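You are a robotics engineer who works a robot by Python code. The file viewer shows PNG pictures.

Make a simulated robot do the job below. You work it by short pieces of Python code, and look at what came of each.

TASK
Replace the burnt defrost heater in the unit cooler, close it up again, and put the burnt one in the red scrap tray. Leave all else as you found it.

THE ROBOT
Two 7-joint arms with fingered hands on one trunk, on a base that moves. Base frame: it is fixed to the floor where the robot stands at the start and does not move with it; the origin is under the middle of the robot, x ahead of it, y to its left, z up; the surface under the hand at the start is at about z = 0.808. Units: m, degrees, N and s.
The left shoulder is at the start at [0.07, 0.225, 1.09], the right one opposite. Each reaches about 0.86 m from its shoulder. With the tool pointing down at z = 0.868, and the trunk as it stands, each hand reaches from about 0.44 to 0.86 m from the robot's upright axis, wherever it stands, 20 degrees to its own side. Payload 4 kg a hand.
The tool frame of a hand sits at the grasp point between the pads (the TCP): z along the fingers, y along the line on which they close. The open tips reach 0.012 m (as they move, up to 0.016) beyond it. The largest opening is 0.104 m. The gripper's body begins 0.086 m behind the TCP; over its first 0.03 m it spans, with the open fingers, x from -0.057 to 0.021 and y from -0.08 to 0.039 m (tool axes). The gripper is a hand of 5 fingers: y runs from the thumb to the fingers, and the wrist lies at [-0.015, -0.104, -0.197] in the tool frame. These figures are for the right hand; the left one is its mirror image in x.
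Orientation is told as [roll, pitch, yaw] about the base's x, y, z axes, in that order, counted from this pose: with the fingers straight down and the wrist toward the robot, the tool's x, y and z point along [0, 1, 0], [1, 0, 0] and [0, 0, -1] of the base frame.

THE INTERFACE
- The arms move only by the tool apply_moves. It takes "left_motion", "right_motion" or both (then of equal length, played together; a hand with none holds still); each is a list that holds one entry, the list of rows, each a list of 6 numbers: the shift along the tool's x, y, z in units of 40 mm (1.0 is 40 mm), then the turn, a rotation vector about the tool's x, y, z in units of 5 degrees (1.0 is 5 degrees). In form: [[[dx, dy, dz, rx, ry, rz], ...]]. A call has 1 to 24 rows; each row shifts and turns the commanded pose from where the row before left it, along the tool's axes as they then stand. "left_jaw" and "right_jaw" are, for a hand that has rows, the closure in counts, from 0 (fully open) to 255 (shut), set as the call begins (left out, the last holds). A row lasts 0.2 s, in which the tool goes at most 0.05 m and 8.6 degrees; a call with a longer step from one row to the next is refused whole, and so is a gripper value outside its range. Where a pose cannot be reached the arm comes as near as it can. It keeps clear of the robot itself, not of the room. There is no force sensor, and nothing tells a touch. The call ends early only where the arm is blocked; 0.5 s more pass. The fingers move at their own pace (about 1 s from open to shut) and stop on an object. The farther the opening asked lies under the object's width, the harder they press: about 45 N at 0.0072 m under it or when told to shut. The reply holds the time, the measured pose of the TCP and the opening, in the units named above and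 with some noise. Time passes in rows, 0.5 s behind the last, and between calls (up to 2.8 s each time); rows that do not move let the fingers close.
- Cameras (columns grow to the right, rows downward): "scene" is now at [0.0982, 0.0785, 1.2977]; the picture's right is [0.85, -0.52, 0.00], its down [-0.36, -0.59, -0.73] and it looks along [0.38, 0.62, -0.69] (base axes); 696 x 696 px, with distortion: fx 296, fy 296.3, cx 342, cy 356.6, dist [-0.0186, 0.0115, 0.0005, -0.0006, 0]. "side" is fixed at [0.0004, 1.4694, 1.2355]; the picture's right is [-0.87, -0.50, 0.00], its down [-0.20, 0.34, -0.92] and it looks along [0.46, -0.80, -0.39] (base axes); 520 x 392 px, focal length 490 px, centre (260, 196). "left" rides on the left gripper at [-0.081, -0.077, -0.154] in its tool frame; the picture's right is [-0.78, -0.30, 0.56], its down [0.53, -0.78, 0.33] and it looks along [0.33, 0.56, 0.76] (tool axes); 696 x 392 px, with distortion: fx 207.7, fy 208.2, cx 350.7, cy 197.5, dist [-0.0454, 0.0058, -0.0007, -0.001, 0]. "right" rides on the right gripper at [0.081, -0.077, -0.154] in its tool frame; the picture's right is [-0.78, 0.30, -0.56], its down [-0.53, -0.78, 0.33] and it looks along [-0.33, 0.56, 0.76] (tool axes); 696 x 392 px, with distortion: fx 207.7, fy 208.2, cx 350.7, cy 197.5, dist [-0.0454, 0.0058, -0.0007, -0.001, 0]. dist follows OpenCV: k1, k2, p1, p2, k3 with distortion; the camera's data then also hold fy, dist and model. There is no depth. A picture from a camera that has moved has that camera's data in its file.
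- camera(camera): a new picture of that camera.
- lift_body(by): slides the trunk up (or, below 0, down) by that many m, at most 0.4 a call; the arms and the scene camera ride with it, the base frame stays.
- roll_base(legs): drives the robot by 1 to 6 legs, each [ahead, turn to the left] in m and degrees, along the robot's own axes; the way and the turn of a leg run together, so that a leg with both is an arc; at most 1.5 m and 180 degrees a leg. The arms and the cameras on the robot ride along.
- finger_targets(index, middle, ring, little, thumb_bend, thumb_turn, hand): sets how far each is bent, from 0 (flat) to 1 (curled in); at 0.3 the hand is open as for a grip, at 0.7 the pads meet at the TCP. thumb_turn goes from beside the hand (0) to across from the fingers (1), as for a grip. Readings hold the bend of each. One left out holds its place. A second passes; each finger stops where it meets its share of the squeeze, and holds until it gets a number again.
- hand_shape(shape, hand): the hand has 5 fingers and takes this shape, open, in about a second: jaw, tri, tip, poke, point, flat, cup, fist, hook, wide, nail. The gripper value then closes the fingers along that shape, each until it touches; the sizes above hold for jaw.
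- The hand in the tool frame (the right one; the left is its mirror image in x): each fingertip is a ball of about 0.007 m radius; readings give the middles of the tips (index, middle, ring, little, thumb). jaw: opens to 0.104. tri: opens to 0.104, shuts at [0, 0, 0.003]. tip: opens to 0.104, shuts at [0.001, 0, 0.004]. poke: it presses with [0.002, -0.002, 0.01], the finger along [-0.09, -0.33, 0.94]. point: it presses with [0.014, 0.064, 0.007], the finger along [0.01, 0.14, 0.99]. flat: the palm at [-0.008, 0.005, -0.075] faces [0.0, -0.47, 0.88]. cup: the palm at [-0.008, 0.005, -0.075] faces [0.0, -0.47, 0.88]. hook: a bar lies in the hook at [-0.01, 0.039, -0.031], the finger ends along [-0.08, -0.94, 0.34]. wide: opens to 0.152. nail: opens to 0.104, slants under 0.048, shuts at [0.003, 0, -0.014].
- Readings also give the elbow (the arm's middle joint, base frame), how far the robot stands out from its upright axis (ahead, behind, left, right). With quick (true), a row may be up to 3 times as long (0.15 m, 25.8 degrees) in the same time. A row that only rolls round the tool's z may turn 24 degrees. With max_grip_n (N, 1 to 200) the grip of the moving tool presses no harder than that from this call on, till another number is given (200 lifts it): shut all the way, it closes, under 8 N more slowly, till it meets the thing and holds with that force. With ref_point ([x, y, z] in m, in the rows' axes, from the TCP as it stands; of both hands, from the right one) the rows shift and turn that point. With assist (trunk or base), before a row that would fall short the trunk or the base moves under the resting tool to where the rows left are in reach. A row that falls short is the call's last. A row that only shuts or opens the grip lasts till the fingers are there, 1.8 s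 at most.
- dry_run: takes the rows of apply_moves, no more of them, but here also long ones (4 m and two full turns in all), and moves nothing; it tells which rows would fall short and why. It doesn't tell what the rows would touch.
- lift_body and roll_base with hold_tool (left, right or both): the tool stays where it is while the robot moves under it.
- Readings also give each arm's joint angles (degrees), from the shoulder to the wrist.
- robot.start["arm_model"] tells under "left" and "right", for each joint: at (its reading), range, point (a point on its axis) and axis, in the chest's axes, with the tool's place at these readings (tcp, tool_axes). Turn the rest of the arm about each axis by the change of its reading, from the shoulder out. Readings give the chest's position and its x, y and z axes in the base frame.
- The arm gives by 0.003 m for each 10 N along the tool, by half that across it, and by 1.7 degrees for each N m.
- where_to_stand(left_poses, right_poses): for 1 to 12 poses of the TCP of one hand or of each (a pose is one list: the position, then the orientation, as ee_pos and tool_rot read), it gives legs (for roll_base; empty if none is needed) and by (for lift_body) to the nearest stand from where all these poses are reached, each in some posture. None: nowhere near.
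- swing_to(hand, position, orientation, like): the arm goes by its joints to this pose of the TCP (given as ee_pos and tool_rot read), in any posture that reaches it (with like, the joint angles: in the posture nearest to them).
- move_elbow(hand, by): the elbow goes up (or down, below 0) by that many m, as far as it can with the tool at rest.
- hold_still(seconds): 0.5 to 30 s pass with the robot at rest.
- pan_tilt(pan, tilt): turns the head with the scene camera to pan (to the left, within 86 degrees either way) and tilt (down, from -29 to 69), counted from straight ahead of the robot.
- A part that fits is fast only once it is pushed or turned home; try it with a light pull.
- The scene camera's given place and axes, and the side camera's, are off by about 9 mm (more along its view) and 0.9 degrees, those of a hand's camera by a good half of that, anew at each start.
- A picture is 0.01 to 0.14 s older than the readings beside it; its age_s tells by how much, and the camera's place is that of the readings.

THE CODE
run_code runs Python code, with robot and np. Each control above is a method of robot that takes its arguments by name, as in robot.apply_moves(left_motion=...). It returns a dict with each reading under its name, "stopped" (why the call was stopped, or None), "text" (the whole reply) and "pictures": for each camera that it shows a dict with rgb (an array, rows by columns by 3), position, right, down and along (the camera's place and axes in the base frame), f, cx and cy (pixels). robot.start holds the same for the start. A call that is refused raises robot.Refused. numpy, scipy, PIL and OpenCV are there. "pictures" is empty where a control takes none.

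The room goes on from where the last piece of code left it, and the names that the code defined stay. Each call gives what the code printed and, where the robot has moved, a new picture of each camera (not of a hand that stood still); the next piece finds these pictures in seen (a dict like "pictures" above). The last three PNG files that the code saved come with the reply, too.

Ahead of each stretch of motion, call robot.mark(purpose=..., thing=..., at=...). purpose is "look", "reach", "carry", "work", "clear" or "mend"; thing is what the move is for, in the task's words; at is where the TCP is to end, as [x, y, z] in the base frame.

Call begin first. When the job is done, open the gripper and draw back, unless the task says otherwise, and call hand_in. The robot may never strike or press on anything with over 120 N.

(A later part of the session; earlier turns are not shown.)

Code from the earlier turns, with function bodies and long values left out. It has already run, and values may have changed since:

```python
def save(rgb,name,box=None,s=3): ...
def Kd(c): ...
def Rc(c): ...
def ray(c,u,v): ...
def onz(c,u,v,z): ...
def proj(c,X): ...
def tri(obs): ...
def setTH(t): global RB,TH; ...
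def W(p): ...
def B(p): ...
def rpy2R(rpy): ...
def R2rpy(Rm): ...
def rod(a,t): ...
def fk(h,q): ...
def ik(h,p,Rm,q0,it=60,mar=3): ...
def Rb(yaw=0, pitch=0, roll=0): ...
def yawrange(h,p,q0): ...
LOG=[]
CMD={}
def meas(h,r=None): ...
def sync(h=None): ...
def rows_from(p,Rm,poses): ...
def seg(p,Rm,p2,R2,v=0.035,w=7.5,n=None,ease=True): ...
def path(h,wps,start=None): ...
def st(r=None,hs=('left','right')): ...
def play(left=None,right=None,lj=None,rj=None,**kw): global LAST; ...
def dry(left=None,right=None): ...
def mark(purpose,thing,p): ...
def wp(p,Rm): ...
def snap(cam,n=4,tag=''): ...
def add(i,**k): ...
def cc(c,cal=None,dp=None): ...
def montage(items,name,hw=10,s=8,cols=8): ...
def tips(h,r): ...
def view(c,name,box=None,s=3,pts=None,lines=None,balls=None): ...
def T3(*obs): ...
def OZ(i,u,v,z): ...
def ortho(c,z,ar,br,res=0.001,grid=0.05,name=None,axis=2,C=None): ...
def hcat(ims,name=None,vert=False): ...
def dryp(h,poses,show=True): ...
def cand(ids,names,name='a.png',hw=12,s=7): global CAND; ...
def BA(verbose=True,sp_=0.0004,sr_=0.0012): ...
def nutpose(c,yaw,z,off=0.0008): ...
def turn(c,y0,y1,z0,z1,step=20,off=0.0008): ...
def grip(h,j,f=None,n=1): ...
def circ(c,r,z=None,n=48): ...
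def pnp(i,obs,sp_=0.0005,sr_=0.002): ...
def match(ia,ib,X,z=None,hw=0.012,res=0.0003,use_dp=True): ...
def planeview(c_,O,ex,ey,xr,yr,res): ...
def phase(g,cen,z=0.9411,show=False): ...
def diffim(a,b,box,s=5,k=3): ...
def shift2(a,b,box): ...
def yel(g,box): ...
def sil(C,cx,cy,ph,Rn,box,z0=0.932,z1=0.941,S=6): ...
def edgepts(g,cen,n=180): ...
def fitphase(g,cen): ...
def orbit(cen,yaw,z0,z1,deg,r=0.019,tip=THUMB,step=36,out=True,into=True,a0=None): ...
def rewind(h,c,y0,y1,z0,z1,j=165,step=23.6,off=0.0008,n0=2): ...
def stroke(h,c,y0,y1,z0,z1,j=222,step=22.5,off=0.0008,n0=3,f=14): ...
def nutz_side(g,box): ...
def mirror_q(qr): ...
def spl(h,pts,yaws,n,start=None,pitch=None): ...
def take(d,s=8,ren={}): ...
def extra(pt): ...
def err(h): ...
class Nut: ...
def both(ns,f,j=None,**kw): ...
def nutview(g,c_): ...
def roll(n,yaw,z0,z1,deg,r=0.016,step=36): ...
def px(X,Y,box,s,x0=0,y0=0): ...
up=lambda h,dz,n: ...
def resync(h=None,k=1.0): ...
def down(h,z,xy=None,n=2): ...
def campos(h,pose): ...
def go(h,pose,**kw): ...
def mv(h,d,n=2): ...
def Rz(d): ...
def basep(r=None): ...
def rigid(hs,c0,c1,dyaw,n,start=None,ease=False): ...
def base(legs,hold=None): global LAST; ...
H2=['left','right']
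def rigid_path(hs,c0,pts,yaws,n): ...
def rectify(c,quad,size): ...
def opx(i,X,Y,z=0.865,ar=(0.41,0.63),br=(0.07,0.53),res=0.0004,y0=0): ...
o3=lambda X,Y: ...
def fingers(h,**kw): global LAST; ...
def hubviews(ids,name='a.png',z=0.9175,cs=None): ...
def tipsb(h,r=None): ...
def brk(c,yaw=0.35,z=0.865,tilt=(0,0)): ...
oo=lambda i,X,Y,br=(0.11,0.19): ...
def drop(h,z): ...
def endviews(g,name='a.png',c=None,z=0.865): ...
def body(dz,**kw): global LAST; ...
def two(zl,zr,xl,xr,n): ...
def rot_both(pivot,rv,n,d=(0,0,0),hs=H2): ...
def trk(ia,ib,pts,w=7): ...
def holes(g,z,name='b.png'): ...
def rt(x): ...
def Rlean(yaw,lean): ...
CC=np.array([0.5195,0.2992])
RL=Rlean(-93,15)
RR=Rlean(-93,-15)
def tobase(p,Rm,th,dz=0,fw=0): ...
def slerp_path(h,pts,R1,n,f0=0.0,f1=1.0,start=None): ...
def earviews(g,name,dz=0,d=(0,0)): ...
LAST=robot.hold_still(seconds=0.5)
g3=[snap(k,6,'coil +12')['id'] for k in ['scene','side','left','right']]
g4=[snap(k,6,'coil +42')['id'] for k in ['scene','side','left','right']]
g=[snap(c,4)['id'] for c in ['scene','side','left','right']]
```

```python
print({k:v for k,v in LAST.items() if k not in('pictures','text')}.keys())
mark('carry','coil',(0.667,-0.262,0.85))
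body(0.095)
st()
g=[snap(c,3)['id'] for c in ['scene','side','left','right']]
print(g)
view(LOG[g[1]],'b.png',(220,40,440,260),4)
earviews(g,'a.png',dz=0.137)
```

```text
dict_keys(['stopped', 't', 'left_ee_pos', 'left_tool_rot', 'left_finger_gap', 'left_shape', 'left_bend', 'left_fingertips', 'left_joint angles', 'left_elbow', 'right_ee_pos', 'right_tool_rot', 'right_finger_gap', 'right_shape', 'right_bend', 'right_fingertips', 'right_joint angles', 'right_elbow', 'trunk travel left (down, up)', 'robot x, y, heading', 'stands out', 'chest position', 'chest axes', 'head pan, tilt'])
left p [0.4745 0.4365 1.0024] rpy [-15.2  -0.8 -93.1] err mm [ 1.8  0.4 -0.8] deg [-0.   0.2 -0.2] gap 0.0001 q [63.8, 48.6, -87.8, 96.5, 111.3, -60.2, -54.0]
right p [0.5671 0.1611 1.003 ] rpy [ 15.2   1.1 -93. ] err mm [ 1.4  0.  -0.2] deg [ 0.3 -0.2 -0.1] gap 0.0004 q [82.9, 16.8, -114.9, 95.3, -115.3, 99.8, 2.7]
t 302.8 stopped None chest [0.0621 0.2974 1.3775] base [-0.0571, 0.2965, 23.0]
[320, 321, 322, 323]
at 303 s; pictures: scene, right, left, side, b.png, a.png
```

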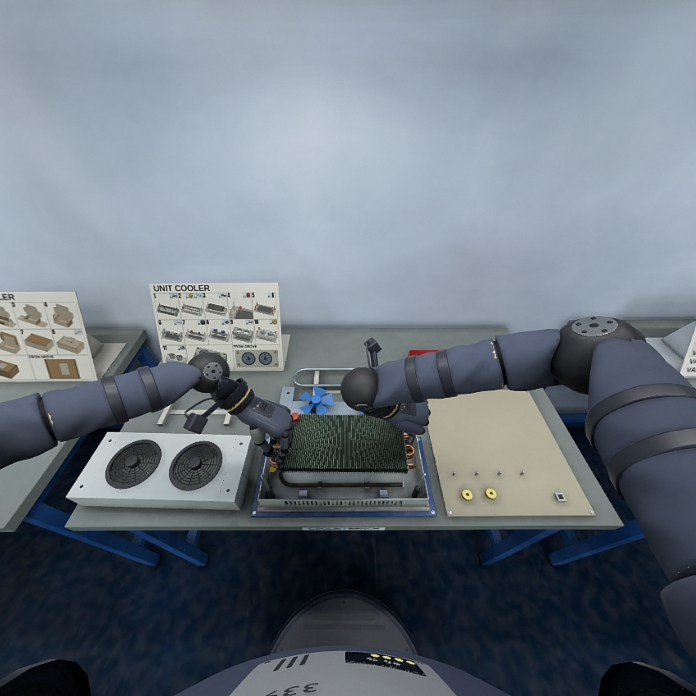

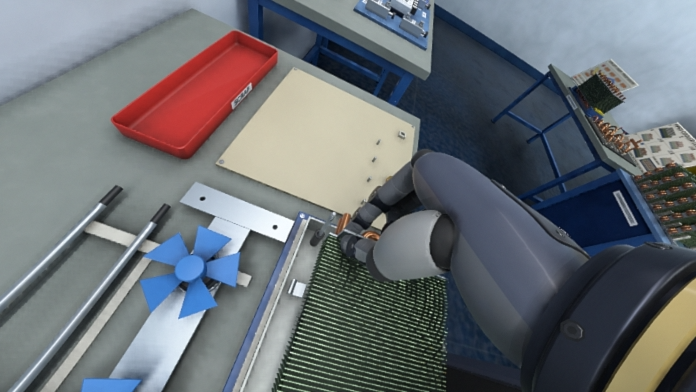

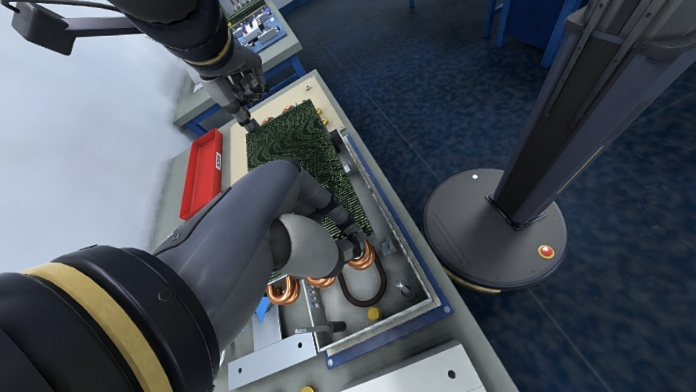

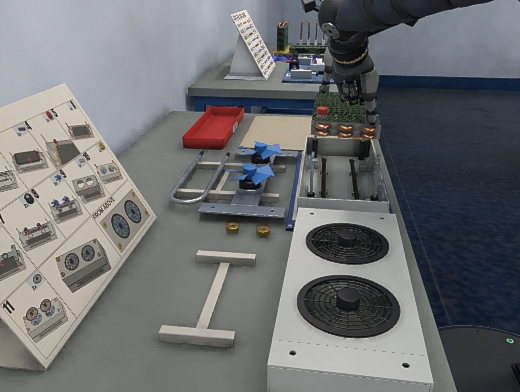

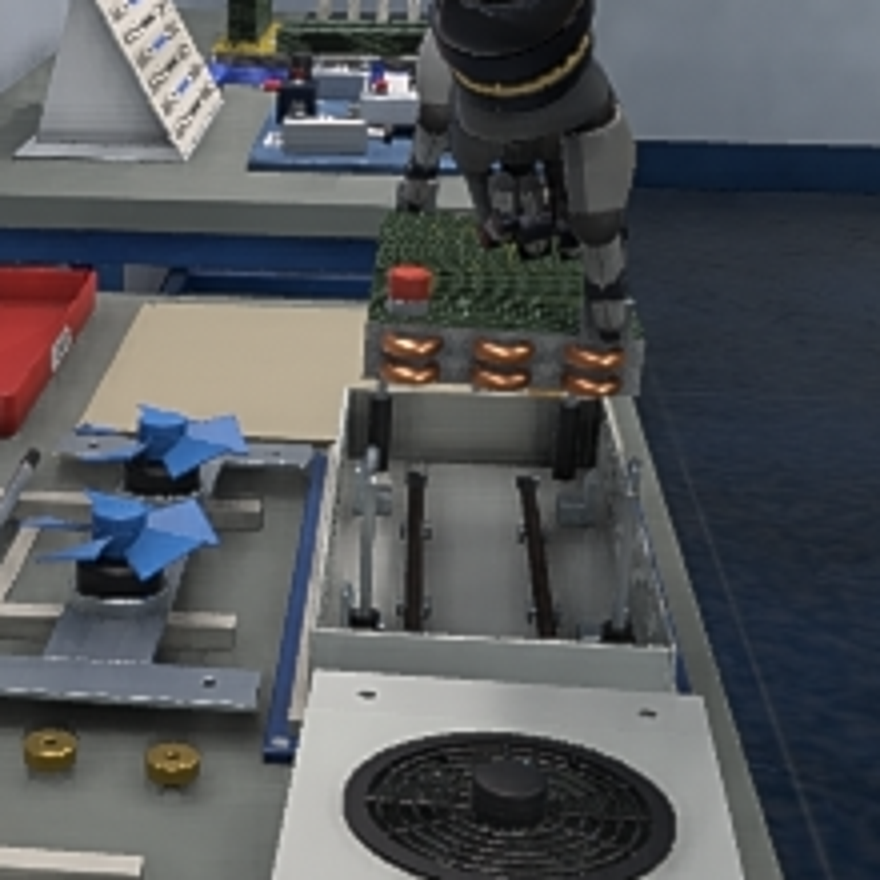

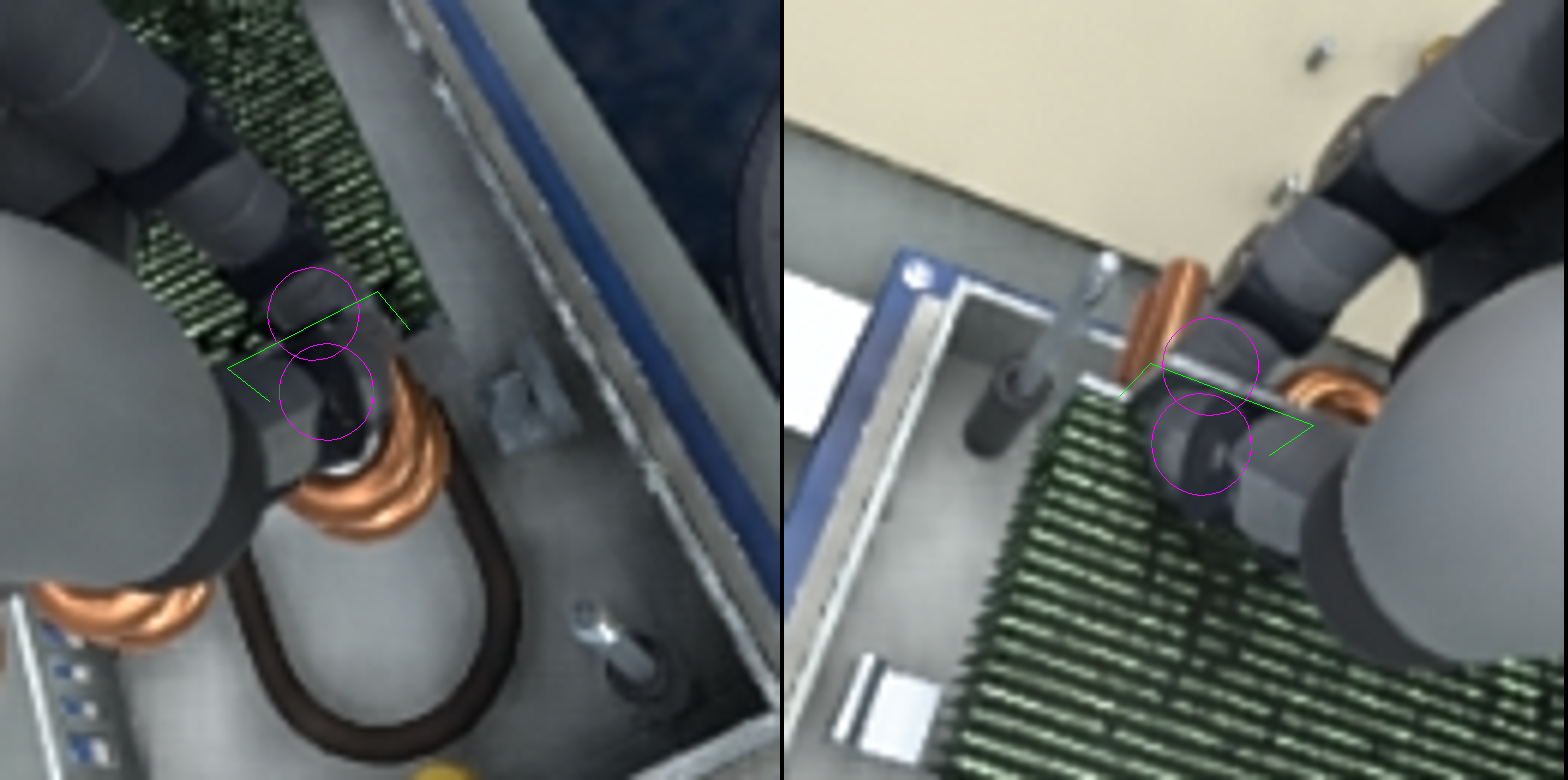

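```python
C0=np.r_[CC[:2],1.0]
tgt=np.array([0.608,-0.118,1.0])
for th in (0,-10,-18):
    P={}
    for h in H2:
        pf=CMD[h][0]+(tgt-C0);Rf=CMD[h][1]
        p2,R2=tobase(pf,Rf,th)
        P[h]=seg(*CMD[h],p2,R2,n=8)
    r=robot.dry_run(left_motion=[rows_from(*CMD['left'],P['left'])],right_motion=[rows_from(*CMD['right'],P['right'])])
    print(th,r['text'][:700]);print()
```

```text
0 left hand would fall short: row 8 (row 8: the arm would meet the robot's body; short by 0.054 m and 0.0 degrees; no clear posture reaches the last pose from here; it does with the base 0.3 m ahead and 0.0 to the left; with assist the robot looks for a place from which the rows are in reach)
left fingertips at the last pose, as now bent (base frame): [[0.508, 0.228, 0.999], [0.53, 0.245, 1.057], [0.547, 0.253, 1.059], [0.558, 0.259, 1.06], [0.507, 0.24, 1.0]]
right fingertips at the last pose, as now bent (base frame): [[0.705, 0.015, 0.999], [0.678, 0.011, 1.055], [0.661, 0.006, 1.059], [0.649, 0.004, 1.06], [0.699, 0.024, 1.0]]

-10 every row is in reach
left fingertips at the last pose, as now bent (base frame): [[0.512, 0.327, 0.999], [0.531, 0.348, 1.057], [0.545, 0.359, 1.059], [0.555, 0.367, 1.06], [0.508, 0.339, 1.0]]
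right fingertips at the last pose, as now bent (base frame): [[0.743, 0.151, 1.0], [0.717, 0.143, 1.056], [0.701, 0.135, 1.06], [0.689, 0.131, 1.061], [0.736, 0.159, 1.001]]

-18 every row is in reach
left fingertips at the last pose, as now bent (base frame): [[0.503, 0.406, 0.999], [0.518, 0.429, 1.057], [0.531, 0.442, 1.059], [0.54, 0.451, 1.059], [0.497, 0.417, 1.0]]
right fingertips at the last pose, as now bent (base frame): [[0.756, 0.264, 1.001], [0.731, 0.252, 1.057], [0.716, 0.242, 1.06], [0.705, 0.236, 1.061], [0.747, 0.271, 1.001]]
at 303 s; pictures: scene, side
```

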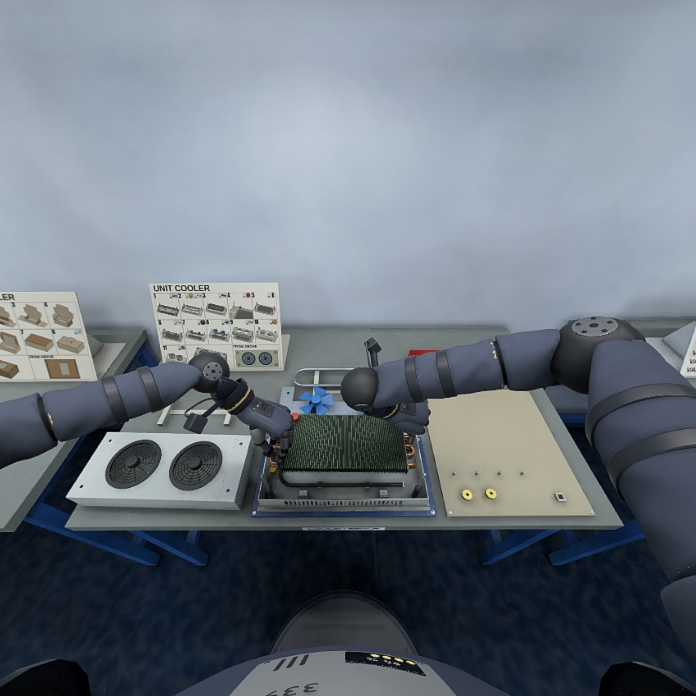

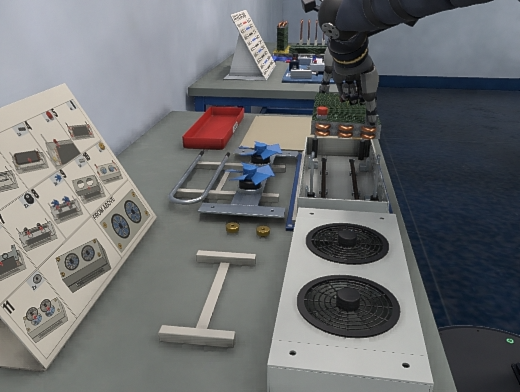

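```python
print(LAST['stands out'],LAST['trunk travel left (down, up)'])
g=[snap(c,8)['id'] for c in ['scene','side','left','right']]
print(g)
view(LOG[g[1]],'a.png',(295,130,395,215),10)
view(LOG[g[0]],'b.png',(245,440,445,530),7)
view(LOG[g[2]],'c.png',(300,200,460,370),6)
```

```text
[0.543, 0.27, 0.528, 0.374] [-0.874, 0.066]
[324, 325, 326, 327]
at 303 s; pictures: a.png, b.png, c.png
```

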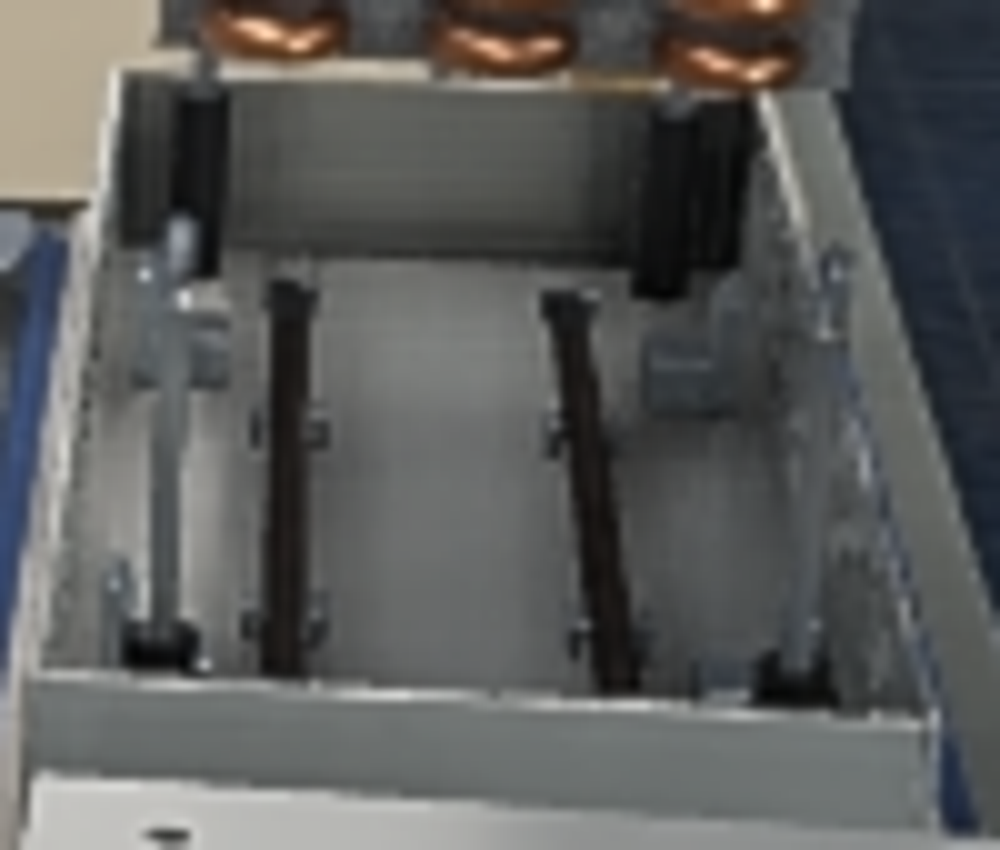

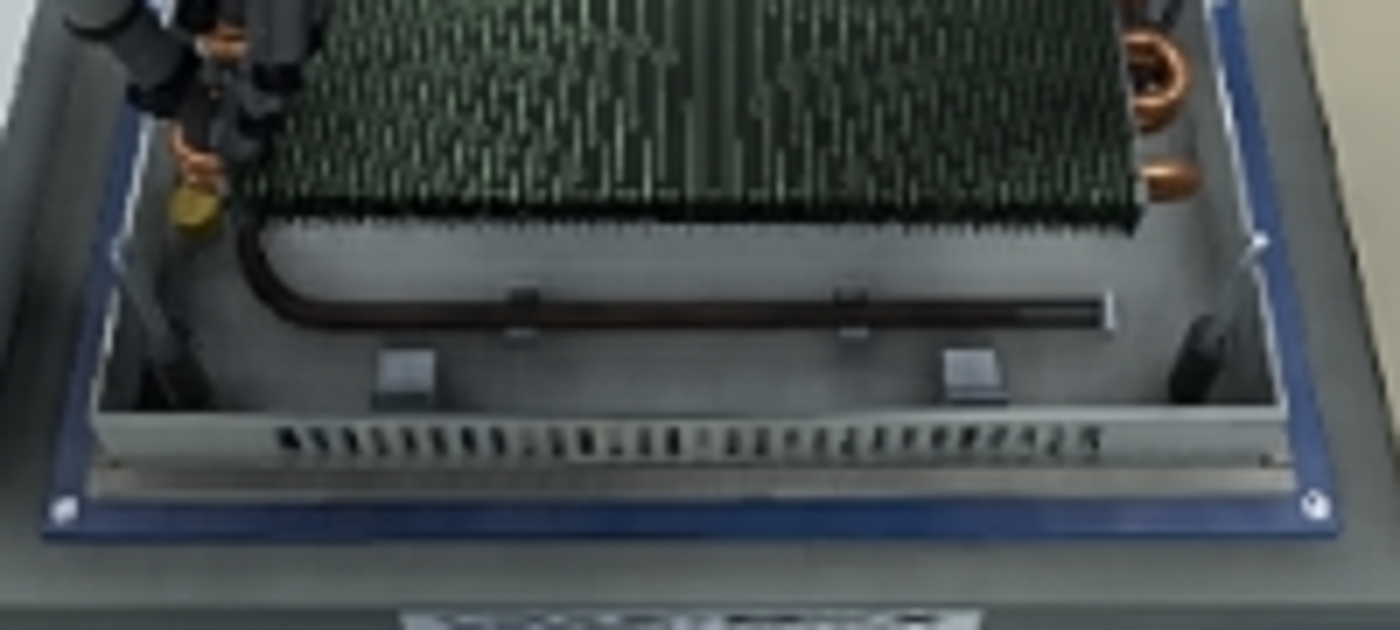

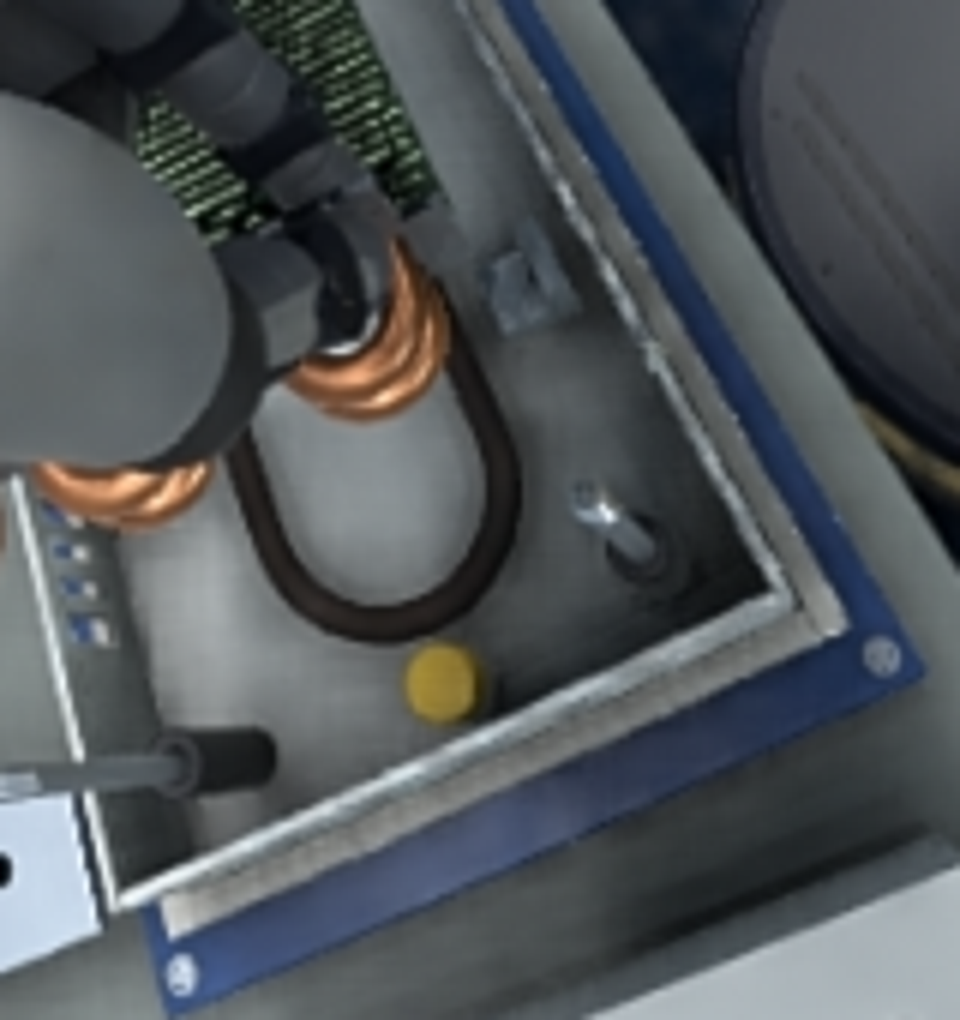

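```python
ims=[ortho(LOG[i],0.817,(0.42,0.62),(0.08,0.52),0.0004,0.02) for i in (324,325,326)]
hcat(ims,'a.png',vert=True)
ims=[ortho(LOG[327],0.83,(0.78,1.0),(-0.34,0.12),0.0004,0.02),ortho(LOG[319],0.83,(0.78,1.0),(-0.34,0.12),0.0004,0.02),ortho(LOG[325],0.83,(0.78,1.0),(-0.34,0.12),0.0004,0.02)]
hcat(ims,'b.png',vert=True)
```

```text
at 303 s; pictures: a.png, b.png
```

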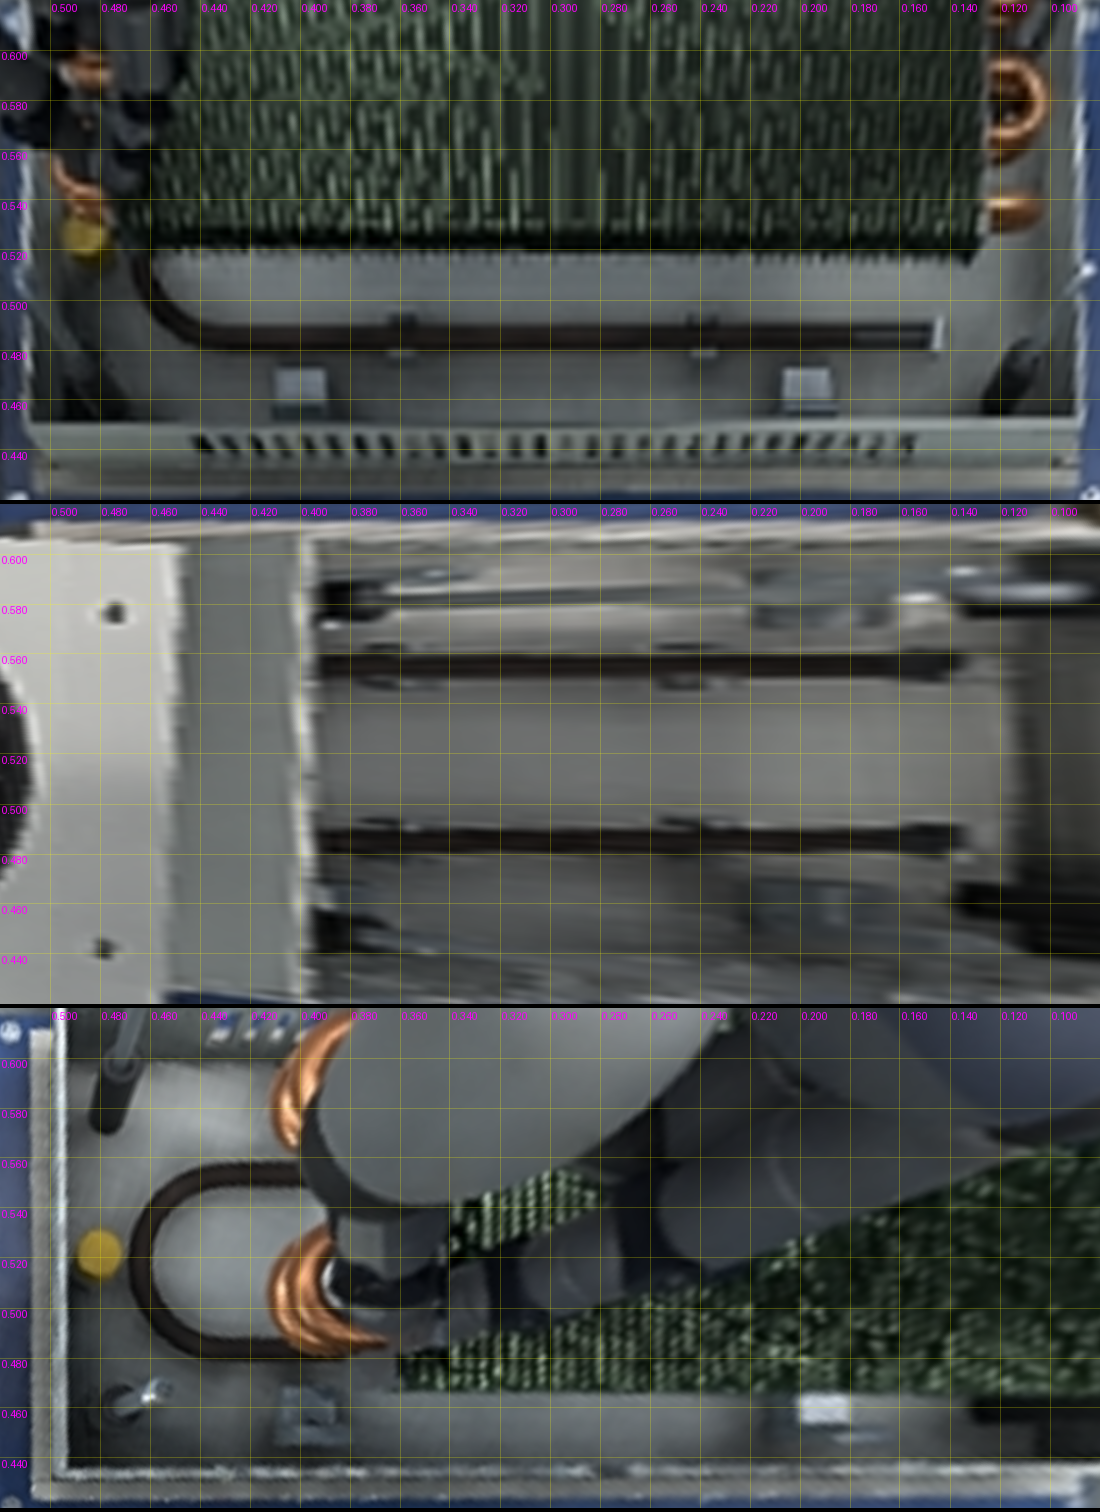

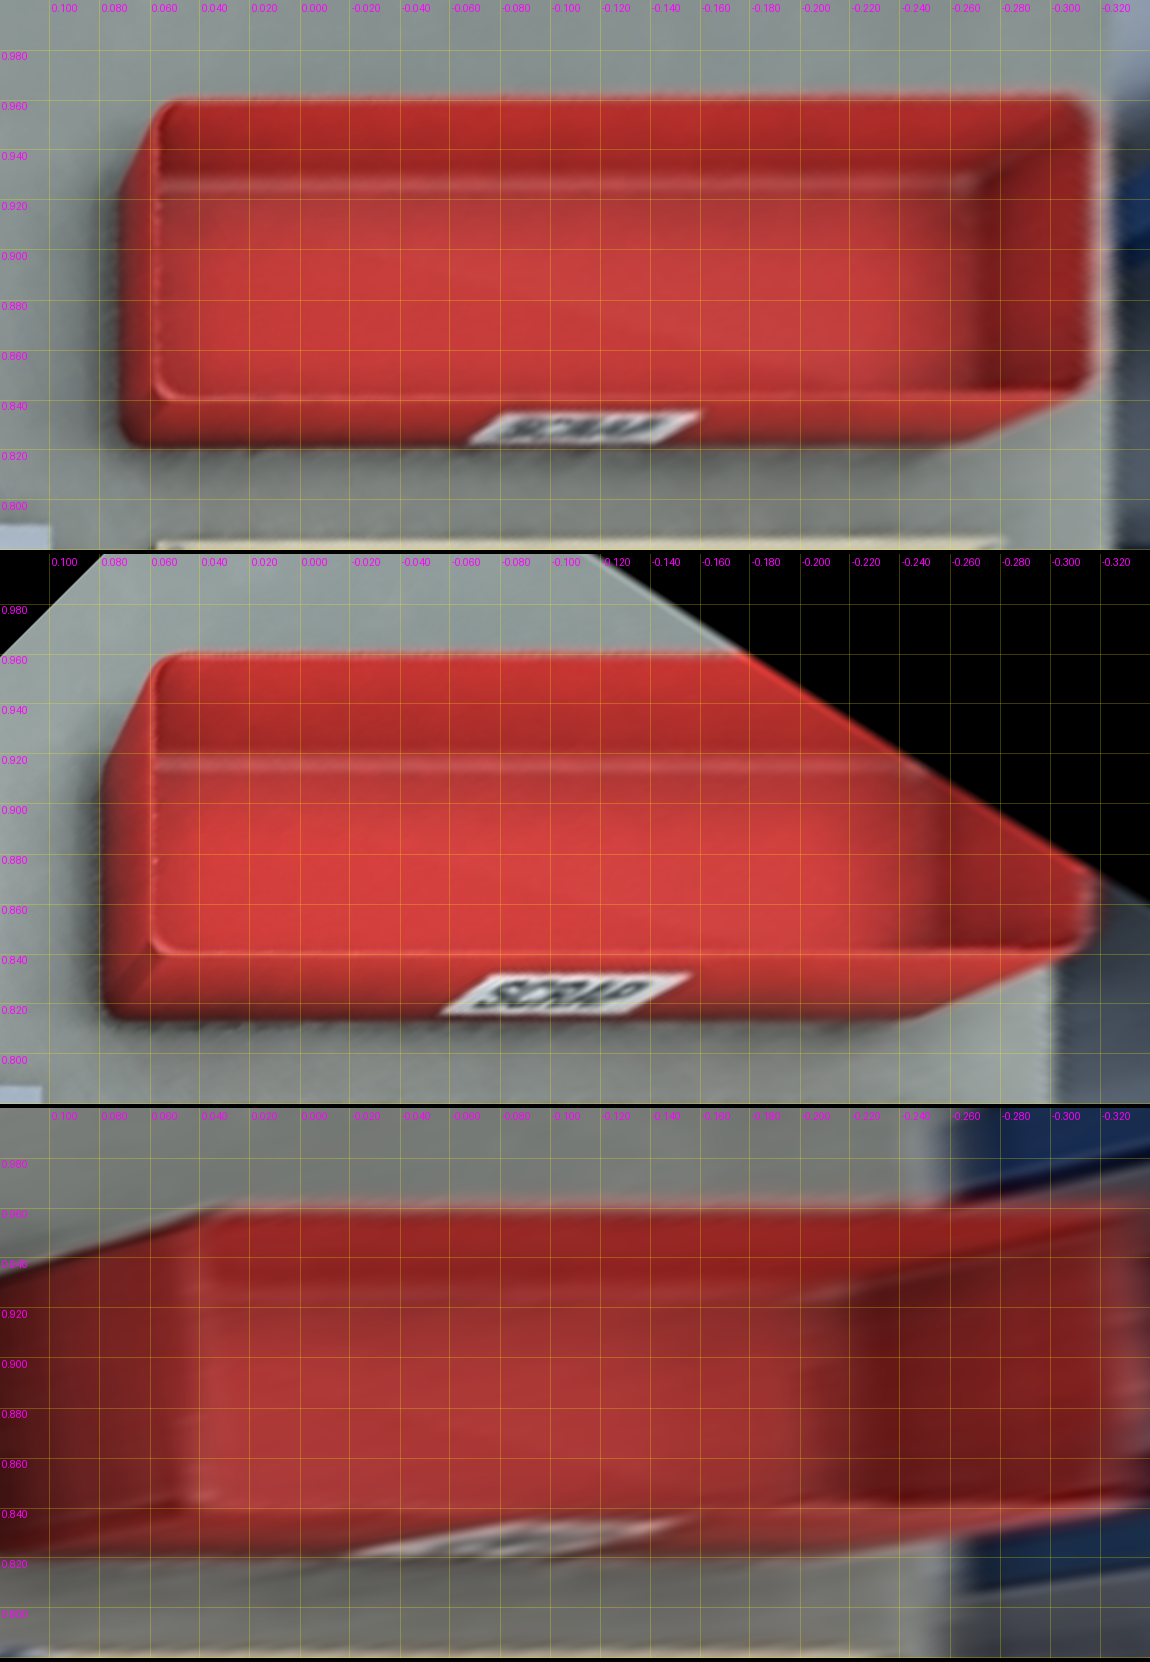

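```python
print(Rb(0),CMD['right'][1])
am=robot.start['arm_model'];print({k:(v if k!='joints' else None) for k,v in am['right'].items()} if isinstance(am['right'],dict) else am['right'])
print(LAST['chest position'],LAST['chest axes'])
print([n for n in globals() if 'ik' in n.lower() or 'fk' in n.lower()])
```

```text
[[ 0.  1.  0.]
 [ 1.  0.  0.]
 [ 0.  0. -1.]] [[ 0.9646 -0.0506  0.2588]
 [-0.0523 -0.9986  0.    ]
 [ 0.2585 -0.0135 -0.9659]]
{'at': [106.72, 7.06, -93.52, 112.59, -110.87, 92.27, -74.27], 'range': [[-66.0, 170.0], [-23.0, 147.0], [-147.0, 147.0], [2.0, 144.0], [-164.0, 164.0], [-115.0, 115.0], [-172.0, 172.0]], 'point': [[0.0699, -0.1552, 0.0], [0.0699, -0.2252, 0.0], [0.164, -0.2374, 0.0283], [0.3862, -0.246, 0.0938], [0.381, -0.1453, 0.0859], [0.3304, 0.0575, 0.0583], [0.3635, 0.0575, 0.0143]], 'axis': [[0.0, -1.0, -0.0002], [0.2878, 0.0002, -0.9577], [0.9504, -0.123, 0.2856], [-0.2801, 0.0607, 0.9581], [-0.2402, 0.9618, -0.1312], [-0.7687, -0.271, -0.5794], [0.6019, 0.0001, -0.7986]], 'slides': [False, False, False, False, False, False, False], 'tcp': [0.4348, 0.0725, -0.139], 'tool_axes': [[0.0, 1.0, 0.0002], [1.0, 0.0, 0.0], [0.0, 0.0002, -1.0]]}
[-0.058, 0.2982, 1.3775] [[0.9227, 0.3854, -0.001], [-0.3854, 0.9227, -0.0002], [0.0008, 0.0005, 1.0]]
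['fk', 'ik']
at 303 s; pictures: none, as the robot has not moved
```

```python
def stand_after(d,th,bp=None,h0=None):
    if bp is None: bp,h0=basep()
    t=np.radians(th)
    loc=np.array([d*np.sin(t)/t,d*(1-np.cos(t))/t,0]) if abs(t)>1e-6 else np.array([d,0,0])
    return bp+Rz(h0)@loc,h0+th
def inchest(p,Rm,bp,hd,cz):
    Q=Rz(-hd);return Q@(np.array(p)-np.r_[bp[:2],cz]),Q@Rm
def sw(h,p,Rm,bp,hd,cz):
    pc,Rc_=inchest(p,Rm,bp,hd,cz);s=1 if h=='right' else -1
    w=pc+Rc_@np.array([-0.015*s,-0.104,-0.197]);return np.linalg.norm(w-[0.07,-0.225*s,0]),w
POS={'coilL':('left',(0.561,0.019,0.85),RL),'coilR':('right',(0.655,-0.255,0.85),RR),'case':('right',(0.52,0.3156,0.82),Rb(0.35)),'casehi':('right',(0.52,0.3156,0.96),Rb(0.35)),'tray':('right',(0.9005,-0.13,0.817),Rb(0)),'new':('right',(0.8385,0.3156,0.824),Rb(0))}
for d,th in [(0.1,-15),(0.14,-15),(0.16,-10),(0.18,-5),(0.2,0),(0.18,-10),(0.2,-10)]:
    bp,hd=stand_after(d,th)
    for cz in (1.22,1.12):
        print(d,th,cz,bp[:2].round(3),{k:round(float(sw(h,p,Rm,bp,hd,cz)[0]),3) for k,(h,p,Rm) in POS.items()},sw(*POS['case'],bp,hd,cz)[1].round(3))
```

```text
0.1 -15 1.22 [0.161 0.283] {'coilL': 0.532, 'coilR': 0.502, 'case': 0.406, 'casehi': 0.357, 'tray': 0.686, 'new': 0.649} [ 0.242  0.082 -0.203]
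0.1 -15 1.12 [0.161 0.283] {'coilL': 0.506, 'coilR': 0.474, 'case': 0.366, 'casehi': 0.354, 'tray': 0.663, 'new': 0.625} [ 0.242  0.082 -0.103]
0.14 -15 1.22 [0.201 0.278] {'coilL': 0.504, 'coilR': 0.467, 'case': 0.387, 'casehi': 0.335, 'tray': 0.648, 'new': 0.617} [ 0.203  0.077 -0.203]
0.14 -15 1.12 [0.201 0.278] {'coilL': 0.476, 'coilR': 0.437, 'case': 0.345, 'casehi': 0.331, 'tray': 0.624, 'new': 0.592} [ 0.203  0.077 -0.103]
0.16 -10 1.22 [0.221 0.282] {'coilL': 0.513, 'coilR': 0.436, 'case': 0.362, 'casehi': 0.307, 'tray': 0.613, 'new': 0.579} [ 0.189  0.051 -0.203]
0.16 -10 1.12 [0.221 0.282] {'coilL': 0.486, 'coilR': 0.405, 'case': 0.317, 'casehi': 0.302, 'tray': 0.587, 'new': 0.553} [ 0.189  0.051 -0.103]
0.18 -5 1.22 [0.242 0.288] {'coilL': 0.522, 'coilR': 0.41, 'case': 0.339, 'casehi': 0.279, 'tray': 0.581, 'new': 0.542} [ 0.172  0.026 -0.203]
0.18 -5 1.12 [0.242 0.288] {'coilL': 0.496, 'coilR': 0.376, 'case': 0.29, 'casehi': 0.274, 'tray': 0.553, 'new': 0.513} [ 0.172  0.026 -0.103]
0.2 0 1.22 [0.262 0.296] {'coilL': 0.533, 'coilR': 0.388, 'case': 0.317, 'casehi': 0.251, 'tray': 0.551, 'new': 0.503} [ 0.154  0.003 -0.203]
0.2 0 1.12 [0.262 0.296] {'coilL': 0.507, 'coilR': 0.353, 'case': 0.264, 'casehi': 0.246, 'tray': 0.522, 'new': 0.473} [ 0.154  0.003 -0.103]
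0.18 -10 1.22 [0.241 0.28 ] {'coilL': 0.5, 'coilR': 0.42, 'case': 0.355, 'casehi': 0.298, 'tray': 0.595, 'new': 0.564} [ 0.169  0.049 -0.203]
0.18 -10 1.12 [0.241 0.28 ] {'coilL': 0.472, 'coilR': 0.387, 'case': 0.309, 'casehi': 0.294, 'tray': 0.568, 'new': 0.537} [ 0.169  0.049 -0.103]
0.2 -10 1.22 [0.261 0.279] {'coilL': 0.488, 'coilR': 0.404, 'case': 0.349, 'casehi': 0.29, 'tray': 0.577, 'new': 0.548} [ 0.149  0.047 -0.203]
0.2 -10 1.12 [0.261 0.279] {'coilL': 0.459, 'coilR': 0.37, 'case': 0.302, 'casehi': 0.286, 'tray': 0.549, 'new': 0.52} [ 0.149  0.047 -0.103]
at 303 s; pictures: none, as the robot has not moved
```

```python
def eq(p,Rm,bp1,h1,cz1):
    bp0,h0=basep();cz0=LAST['chest position'][2]
    Q=Rz(h0-h1);q=bp0+Q@(np.array(p,float)-bp1);q[2]=p[2]+cz0-cz1
    return q,Q@Rm
def drychain(h,L_,bp1,h1,n=3,other=None):
    p,Rm=CMD[h];P=[]
    for (pp,RR_,cz) in L_:
        p2,R2=eq(pp,RR_,bp1,h1,cz);P+=seg(p,Rm,p2,R2,n=n,ease=False);p,Rm=p2,R2
    a={h+'_motion':[rows_from(*CMD[h],P)]}
    if other is not None:
        o='left' if h=='right' else 'right';p2,R2=eq(other[0],other[1],bp1,h1,other[2])
        Q=seg(*CMD[o],p2,R2,n=n,ease=False);Q+=[Q[-1]]*(len(P)-len(Q));a[o+'_motion']=[rows_from(*CMD[o],Q)]
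    r=robot.dry_run(**a);print(r['text'].split('fingertips')[0][:600]);return r
for d,th in [(0.16,-12),(0.14,-15),(0.16,-8)]:
    bp,hd=stand_after(d,th);print(d,th,bp,hd)
    L_=[((0.655,-0.255,0.85),RR,1.225),((0.6,-0.1,0.98),Rb(-40),1.225),((0.52,0.3156,0.96),Rb(0.35),1.225),((0.52,0.3156,0.82),Rb(0.35),1.225),((0.52,0.3156,0.97),Rb(0.35),1.225),((0.9005,-0.13,0.9),Rb(0),1.225),((0.9005,-0.13,0.817),Rb(0),1.15),((0.8385,0.3156,0.824),Rb(0),1.15)]
    drychain('right',L_,bp,hd,other=((0.56,0.72,1.03),Rb(-30),1.225))
    drychain('left',[((0.561,0.019,0.85),RL,1.225)],bp,hd,n=8,other=((0.655,-0.255,0.85),RR,1.225))
```

```text
0.16 -12 [0.2212 0.2793 0.    ] -11.8
every row is in reach
left 
every row is in reach
left 
0.14 -15 [0.2007 0.2777 0.    ] -14.8
right hand would fall short: row 18, 19, 20, 21 (row 18: joint 7 at its end (1 is at the shoulder); short by 0.018 m and 0.0 degrees; another posture of the arm reaches the last pose; with assist the robot looks for a place from which the rows are in reach)
left 
every row is in reach
left 
0.16 -8 [0.2218 0.2849 0.    ] -7.800000000000001
right hand would fall short: row 7, 8, 9, 10 (row 7: joint 4 at its end (1 is at the shoulder); short by 0.055 m and 5.0 degrees; another posture of the arm reaches the last pose; with assist the robot looks for a place from which the rows are in reach)
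left 
every row is in reach
left
at 303 s; pictures: scene, side
```

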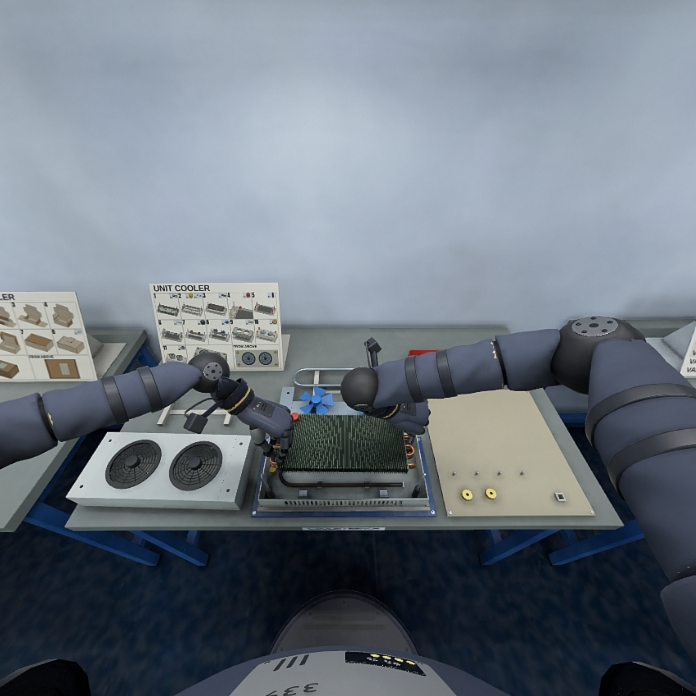

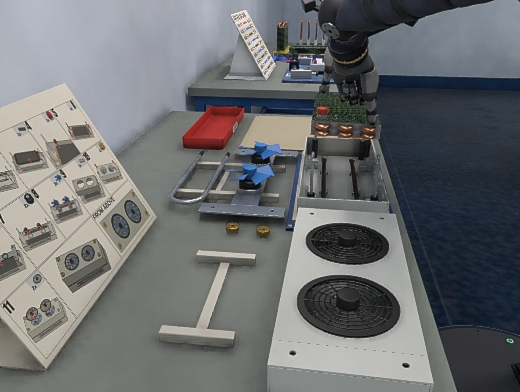

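```python
STAND0=basep()
mark('carry','coil',(0.662,-0.257,0.85))
base([[0.16,-12]])
st()
g=[snap(c,3)['id'] for c in ['scene','side','left','right']]
print(g)
```

```text
base [0.2205 0.2837 0.    ] -12.100000000000001 None
left p [0.6517 0.3315 1.0041] rpy [ -15.2   -0.8 -104.9] err mm [ 0.2 -2.2  0.9] deg [0.  0.2 0.3] gap 0.0001 q [63.8, 48.6, -87.7, 96.5, 111.3, -60.3, -54.0]
right p [0.6836 0.0427 1.0033] rpy [  15.3    1.1 -104.9] err mm [-0.2 -2.5  0.1] deg [ 0.2 -0.4  0.3] gap 0.0005 q [83.0, 16.9, -114.8, 95.4, -115.3, 99.8, 2.7]
t 304.9 stopped None chest [0.2196 0.2822 1.3773] base [0.0933, 0.347, 10.7]
[328, 329, 330, 331]
at 305 s; pictures: scene, right, left, side
```

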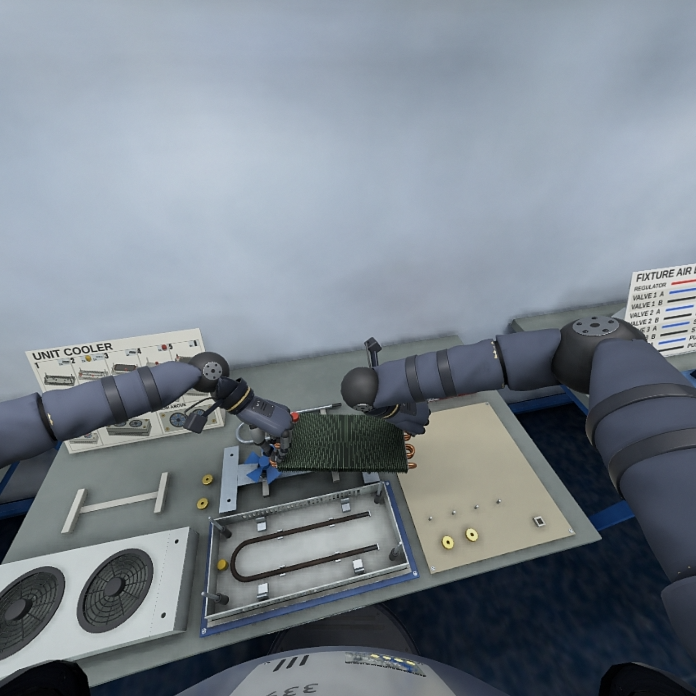

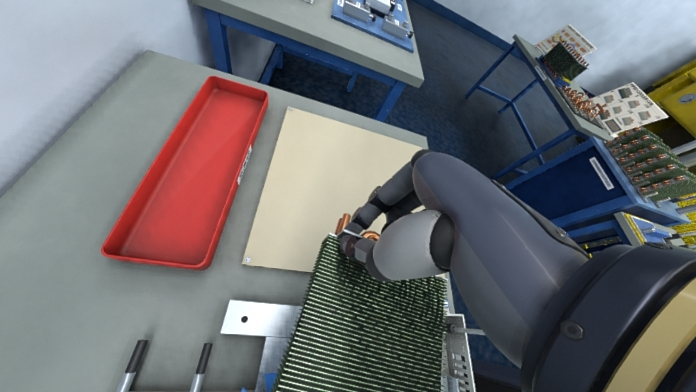

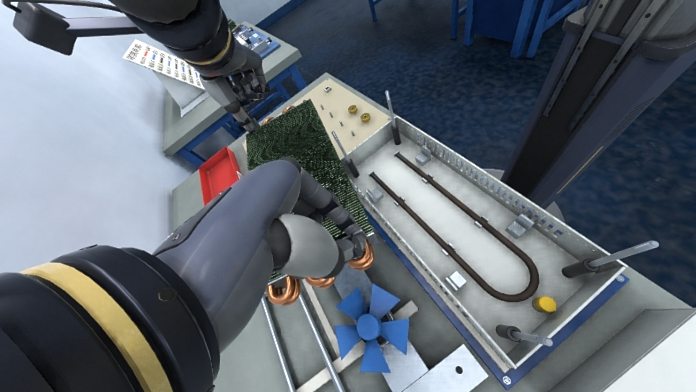

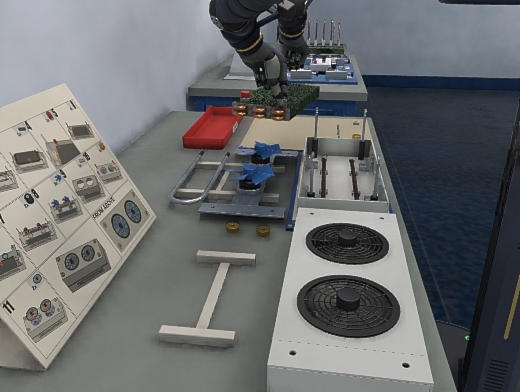

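```python
g=[snap(c,10)['id'] for c in ['scene','side','left']]
print(g)
ims=[ortho(LOG[i],0.817,(0.42,0.62),(0.08,0.52),0.0003,0.02) for i in (g[0],g[2])]
hcat(ims,'a.png',vert=True)
view(LOG[g[2]],'b.png',(350,130,570,330),6)
```

```text
[332, 333, 334]
at 305 s; pictures: a.png, b.png
```

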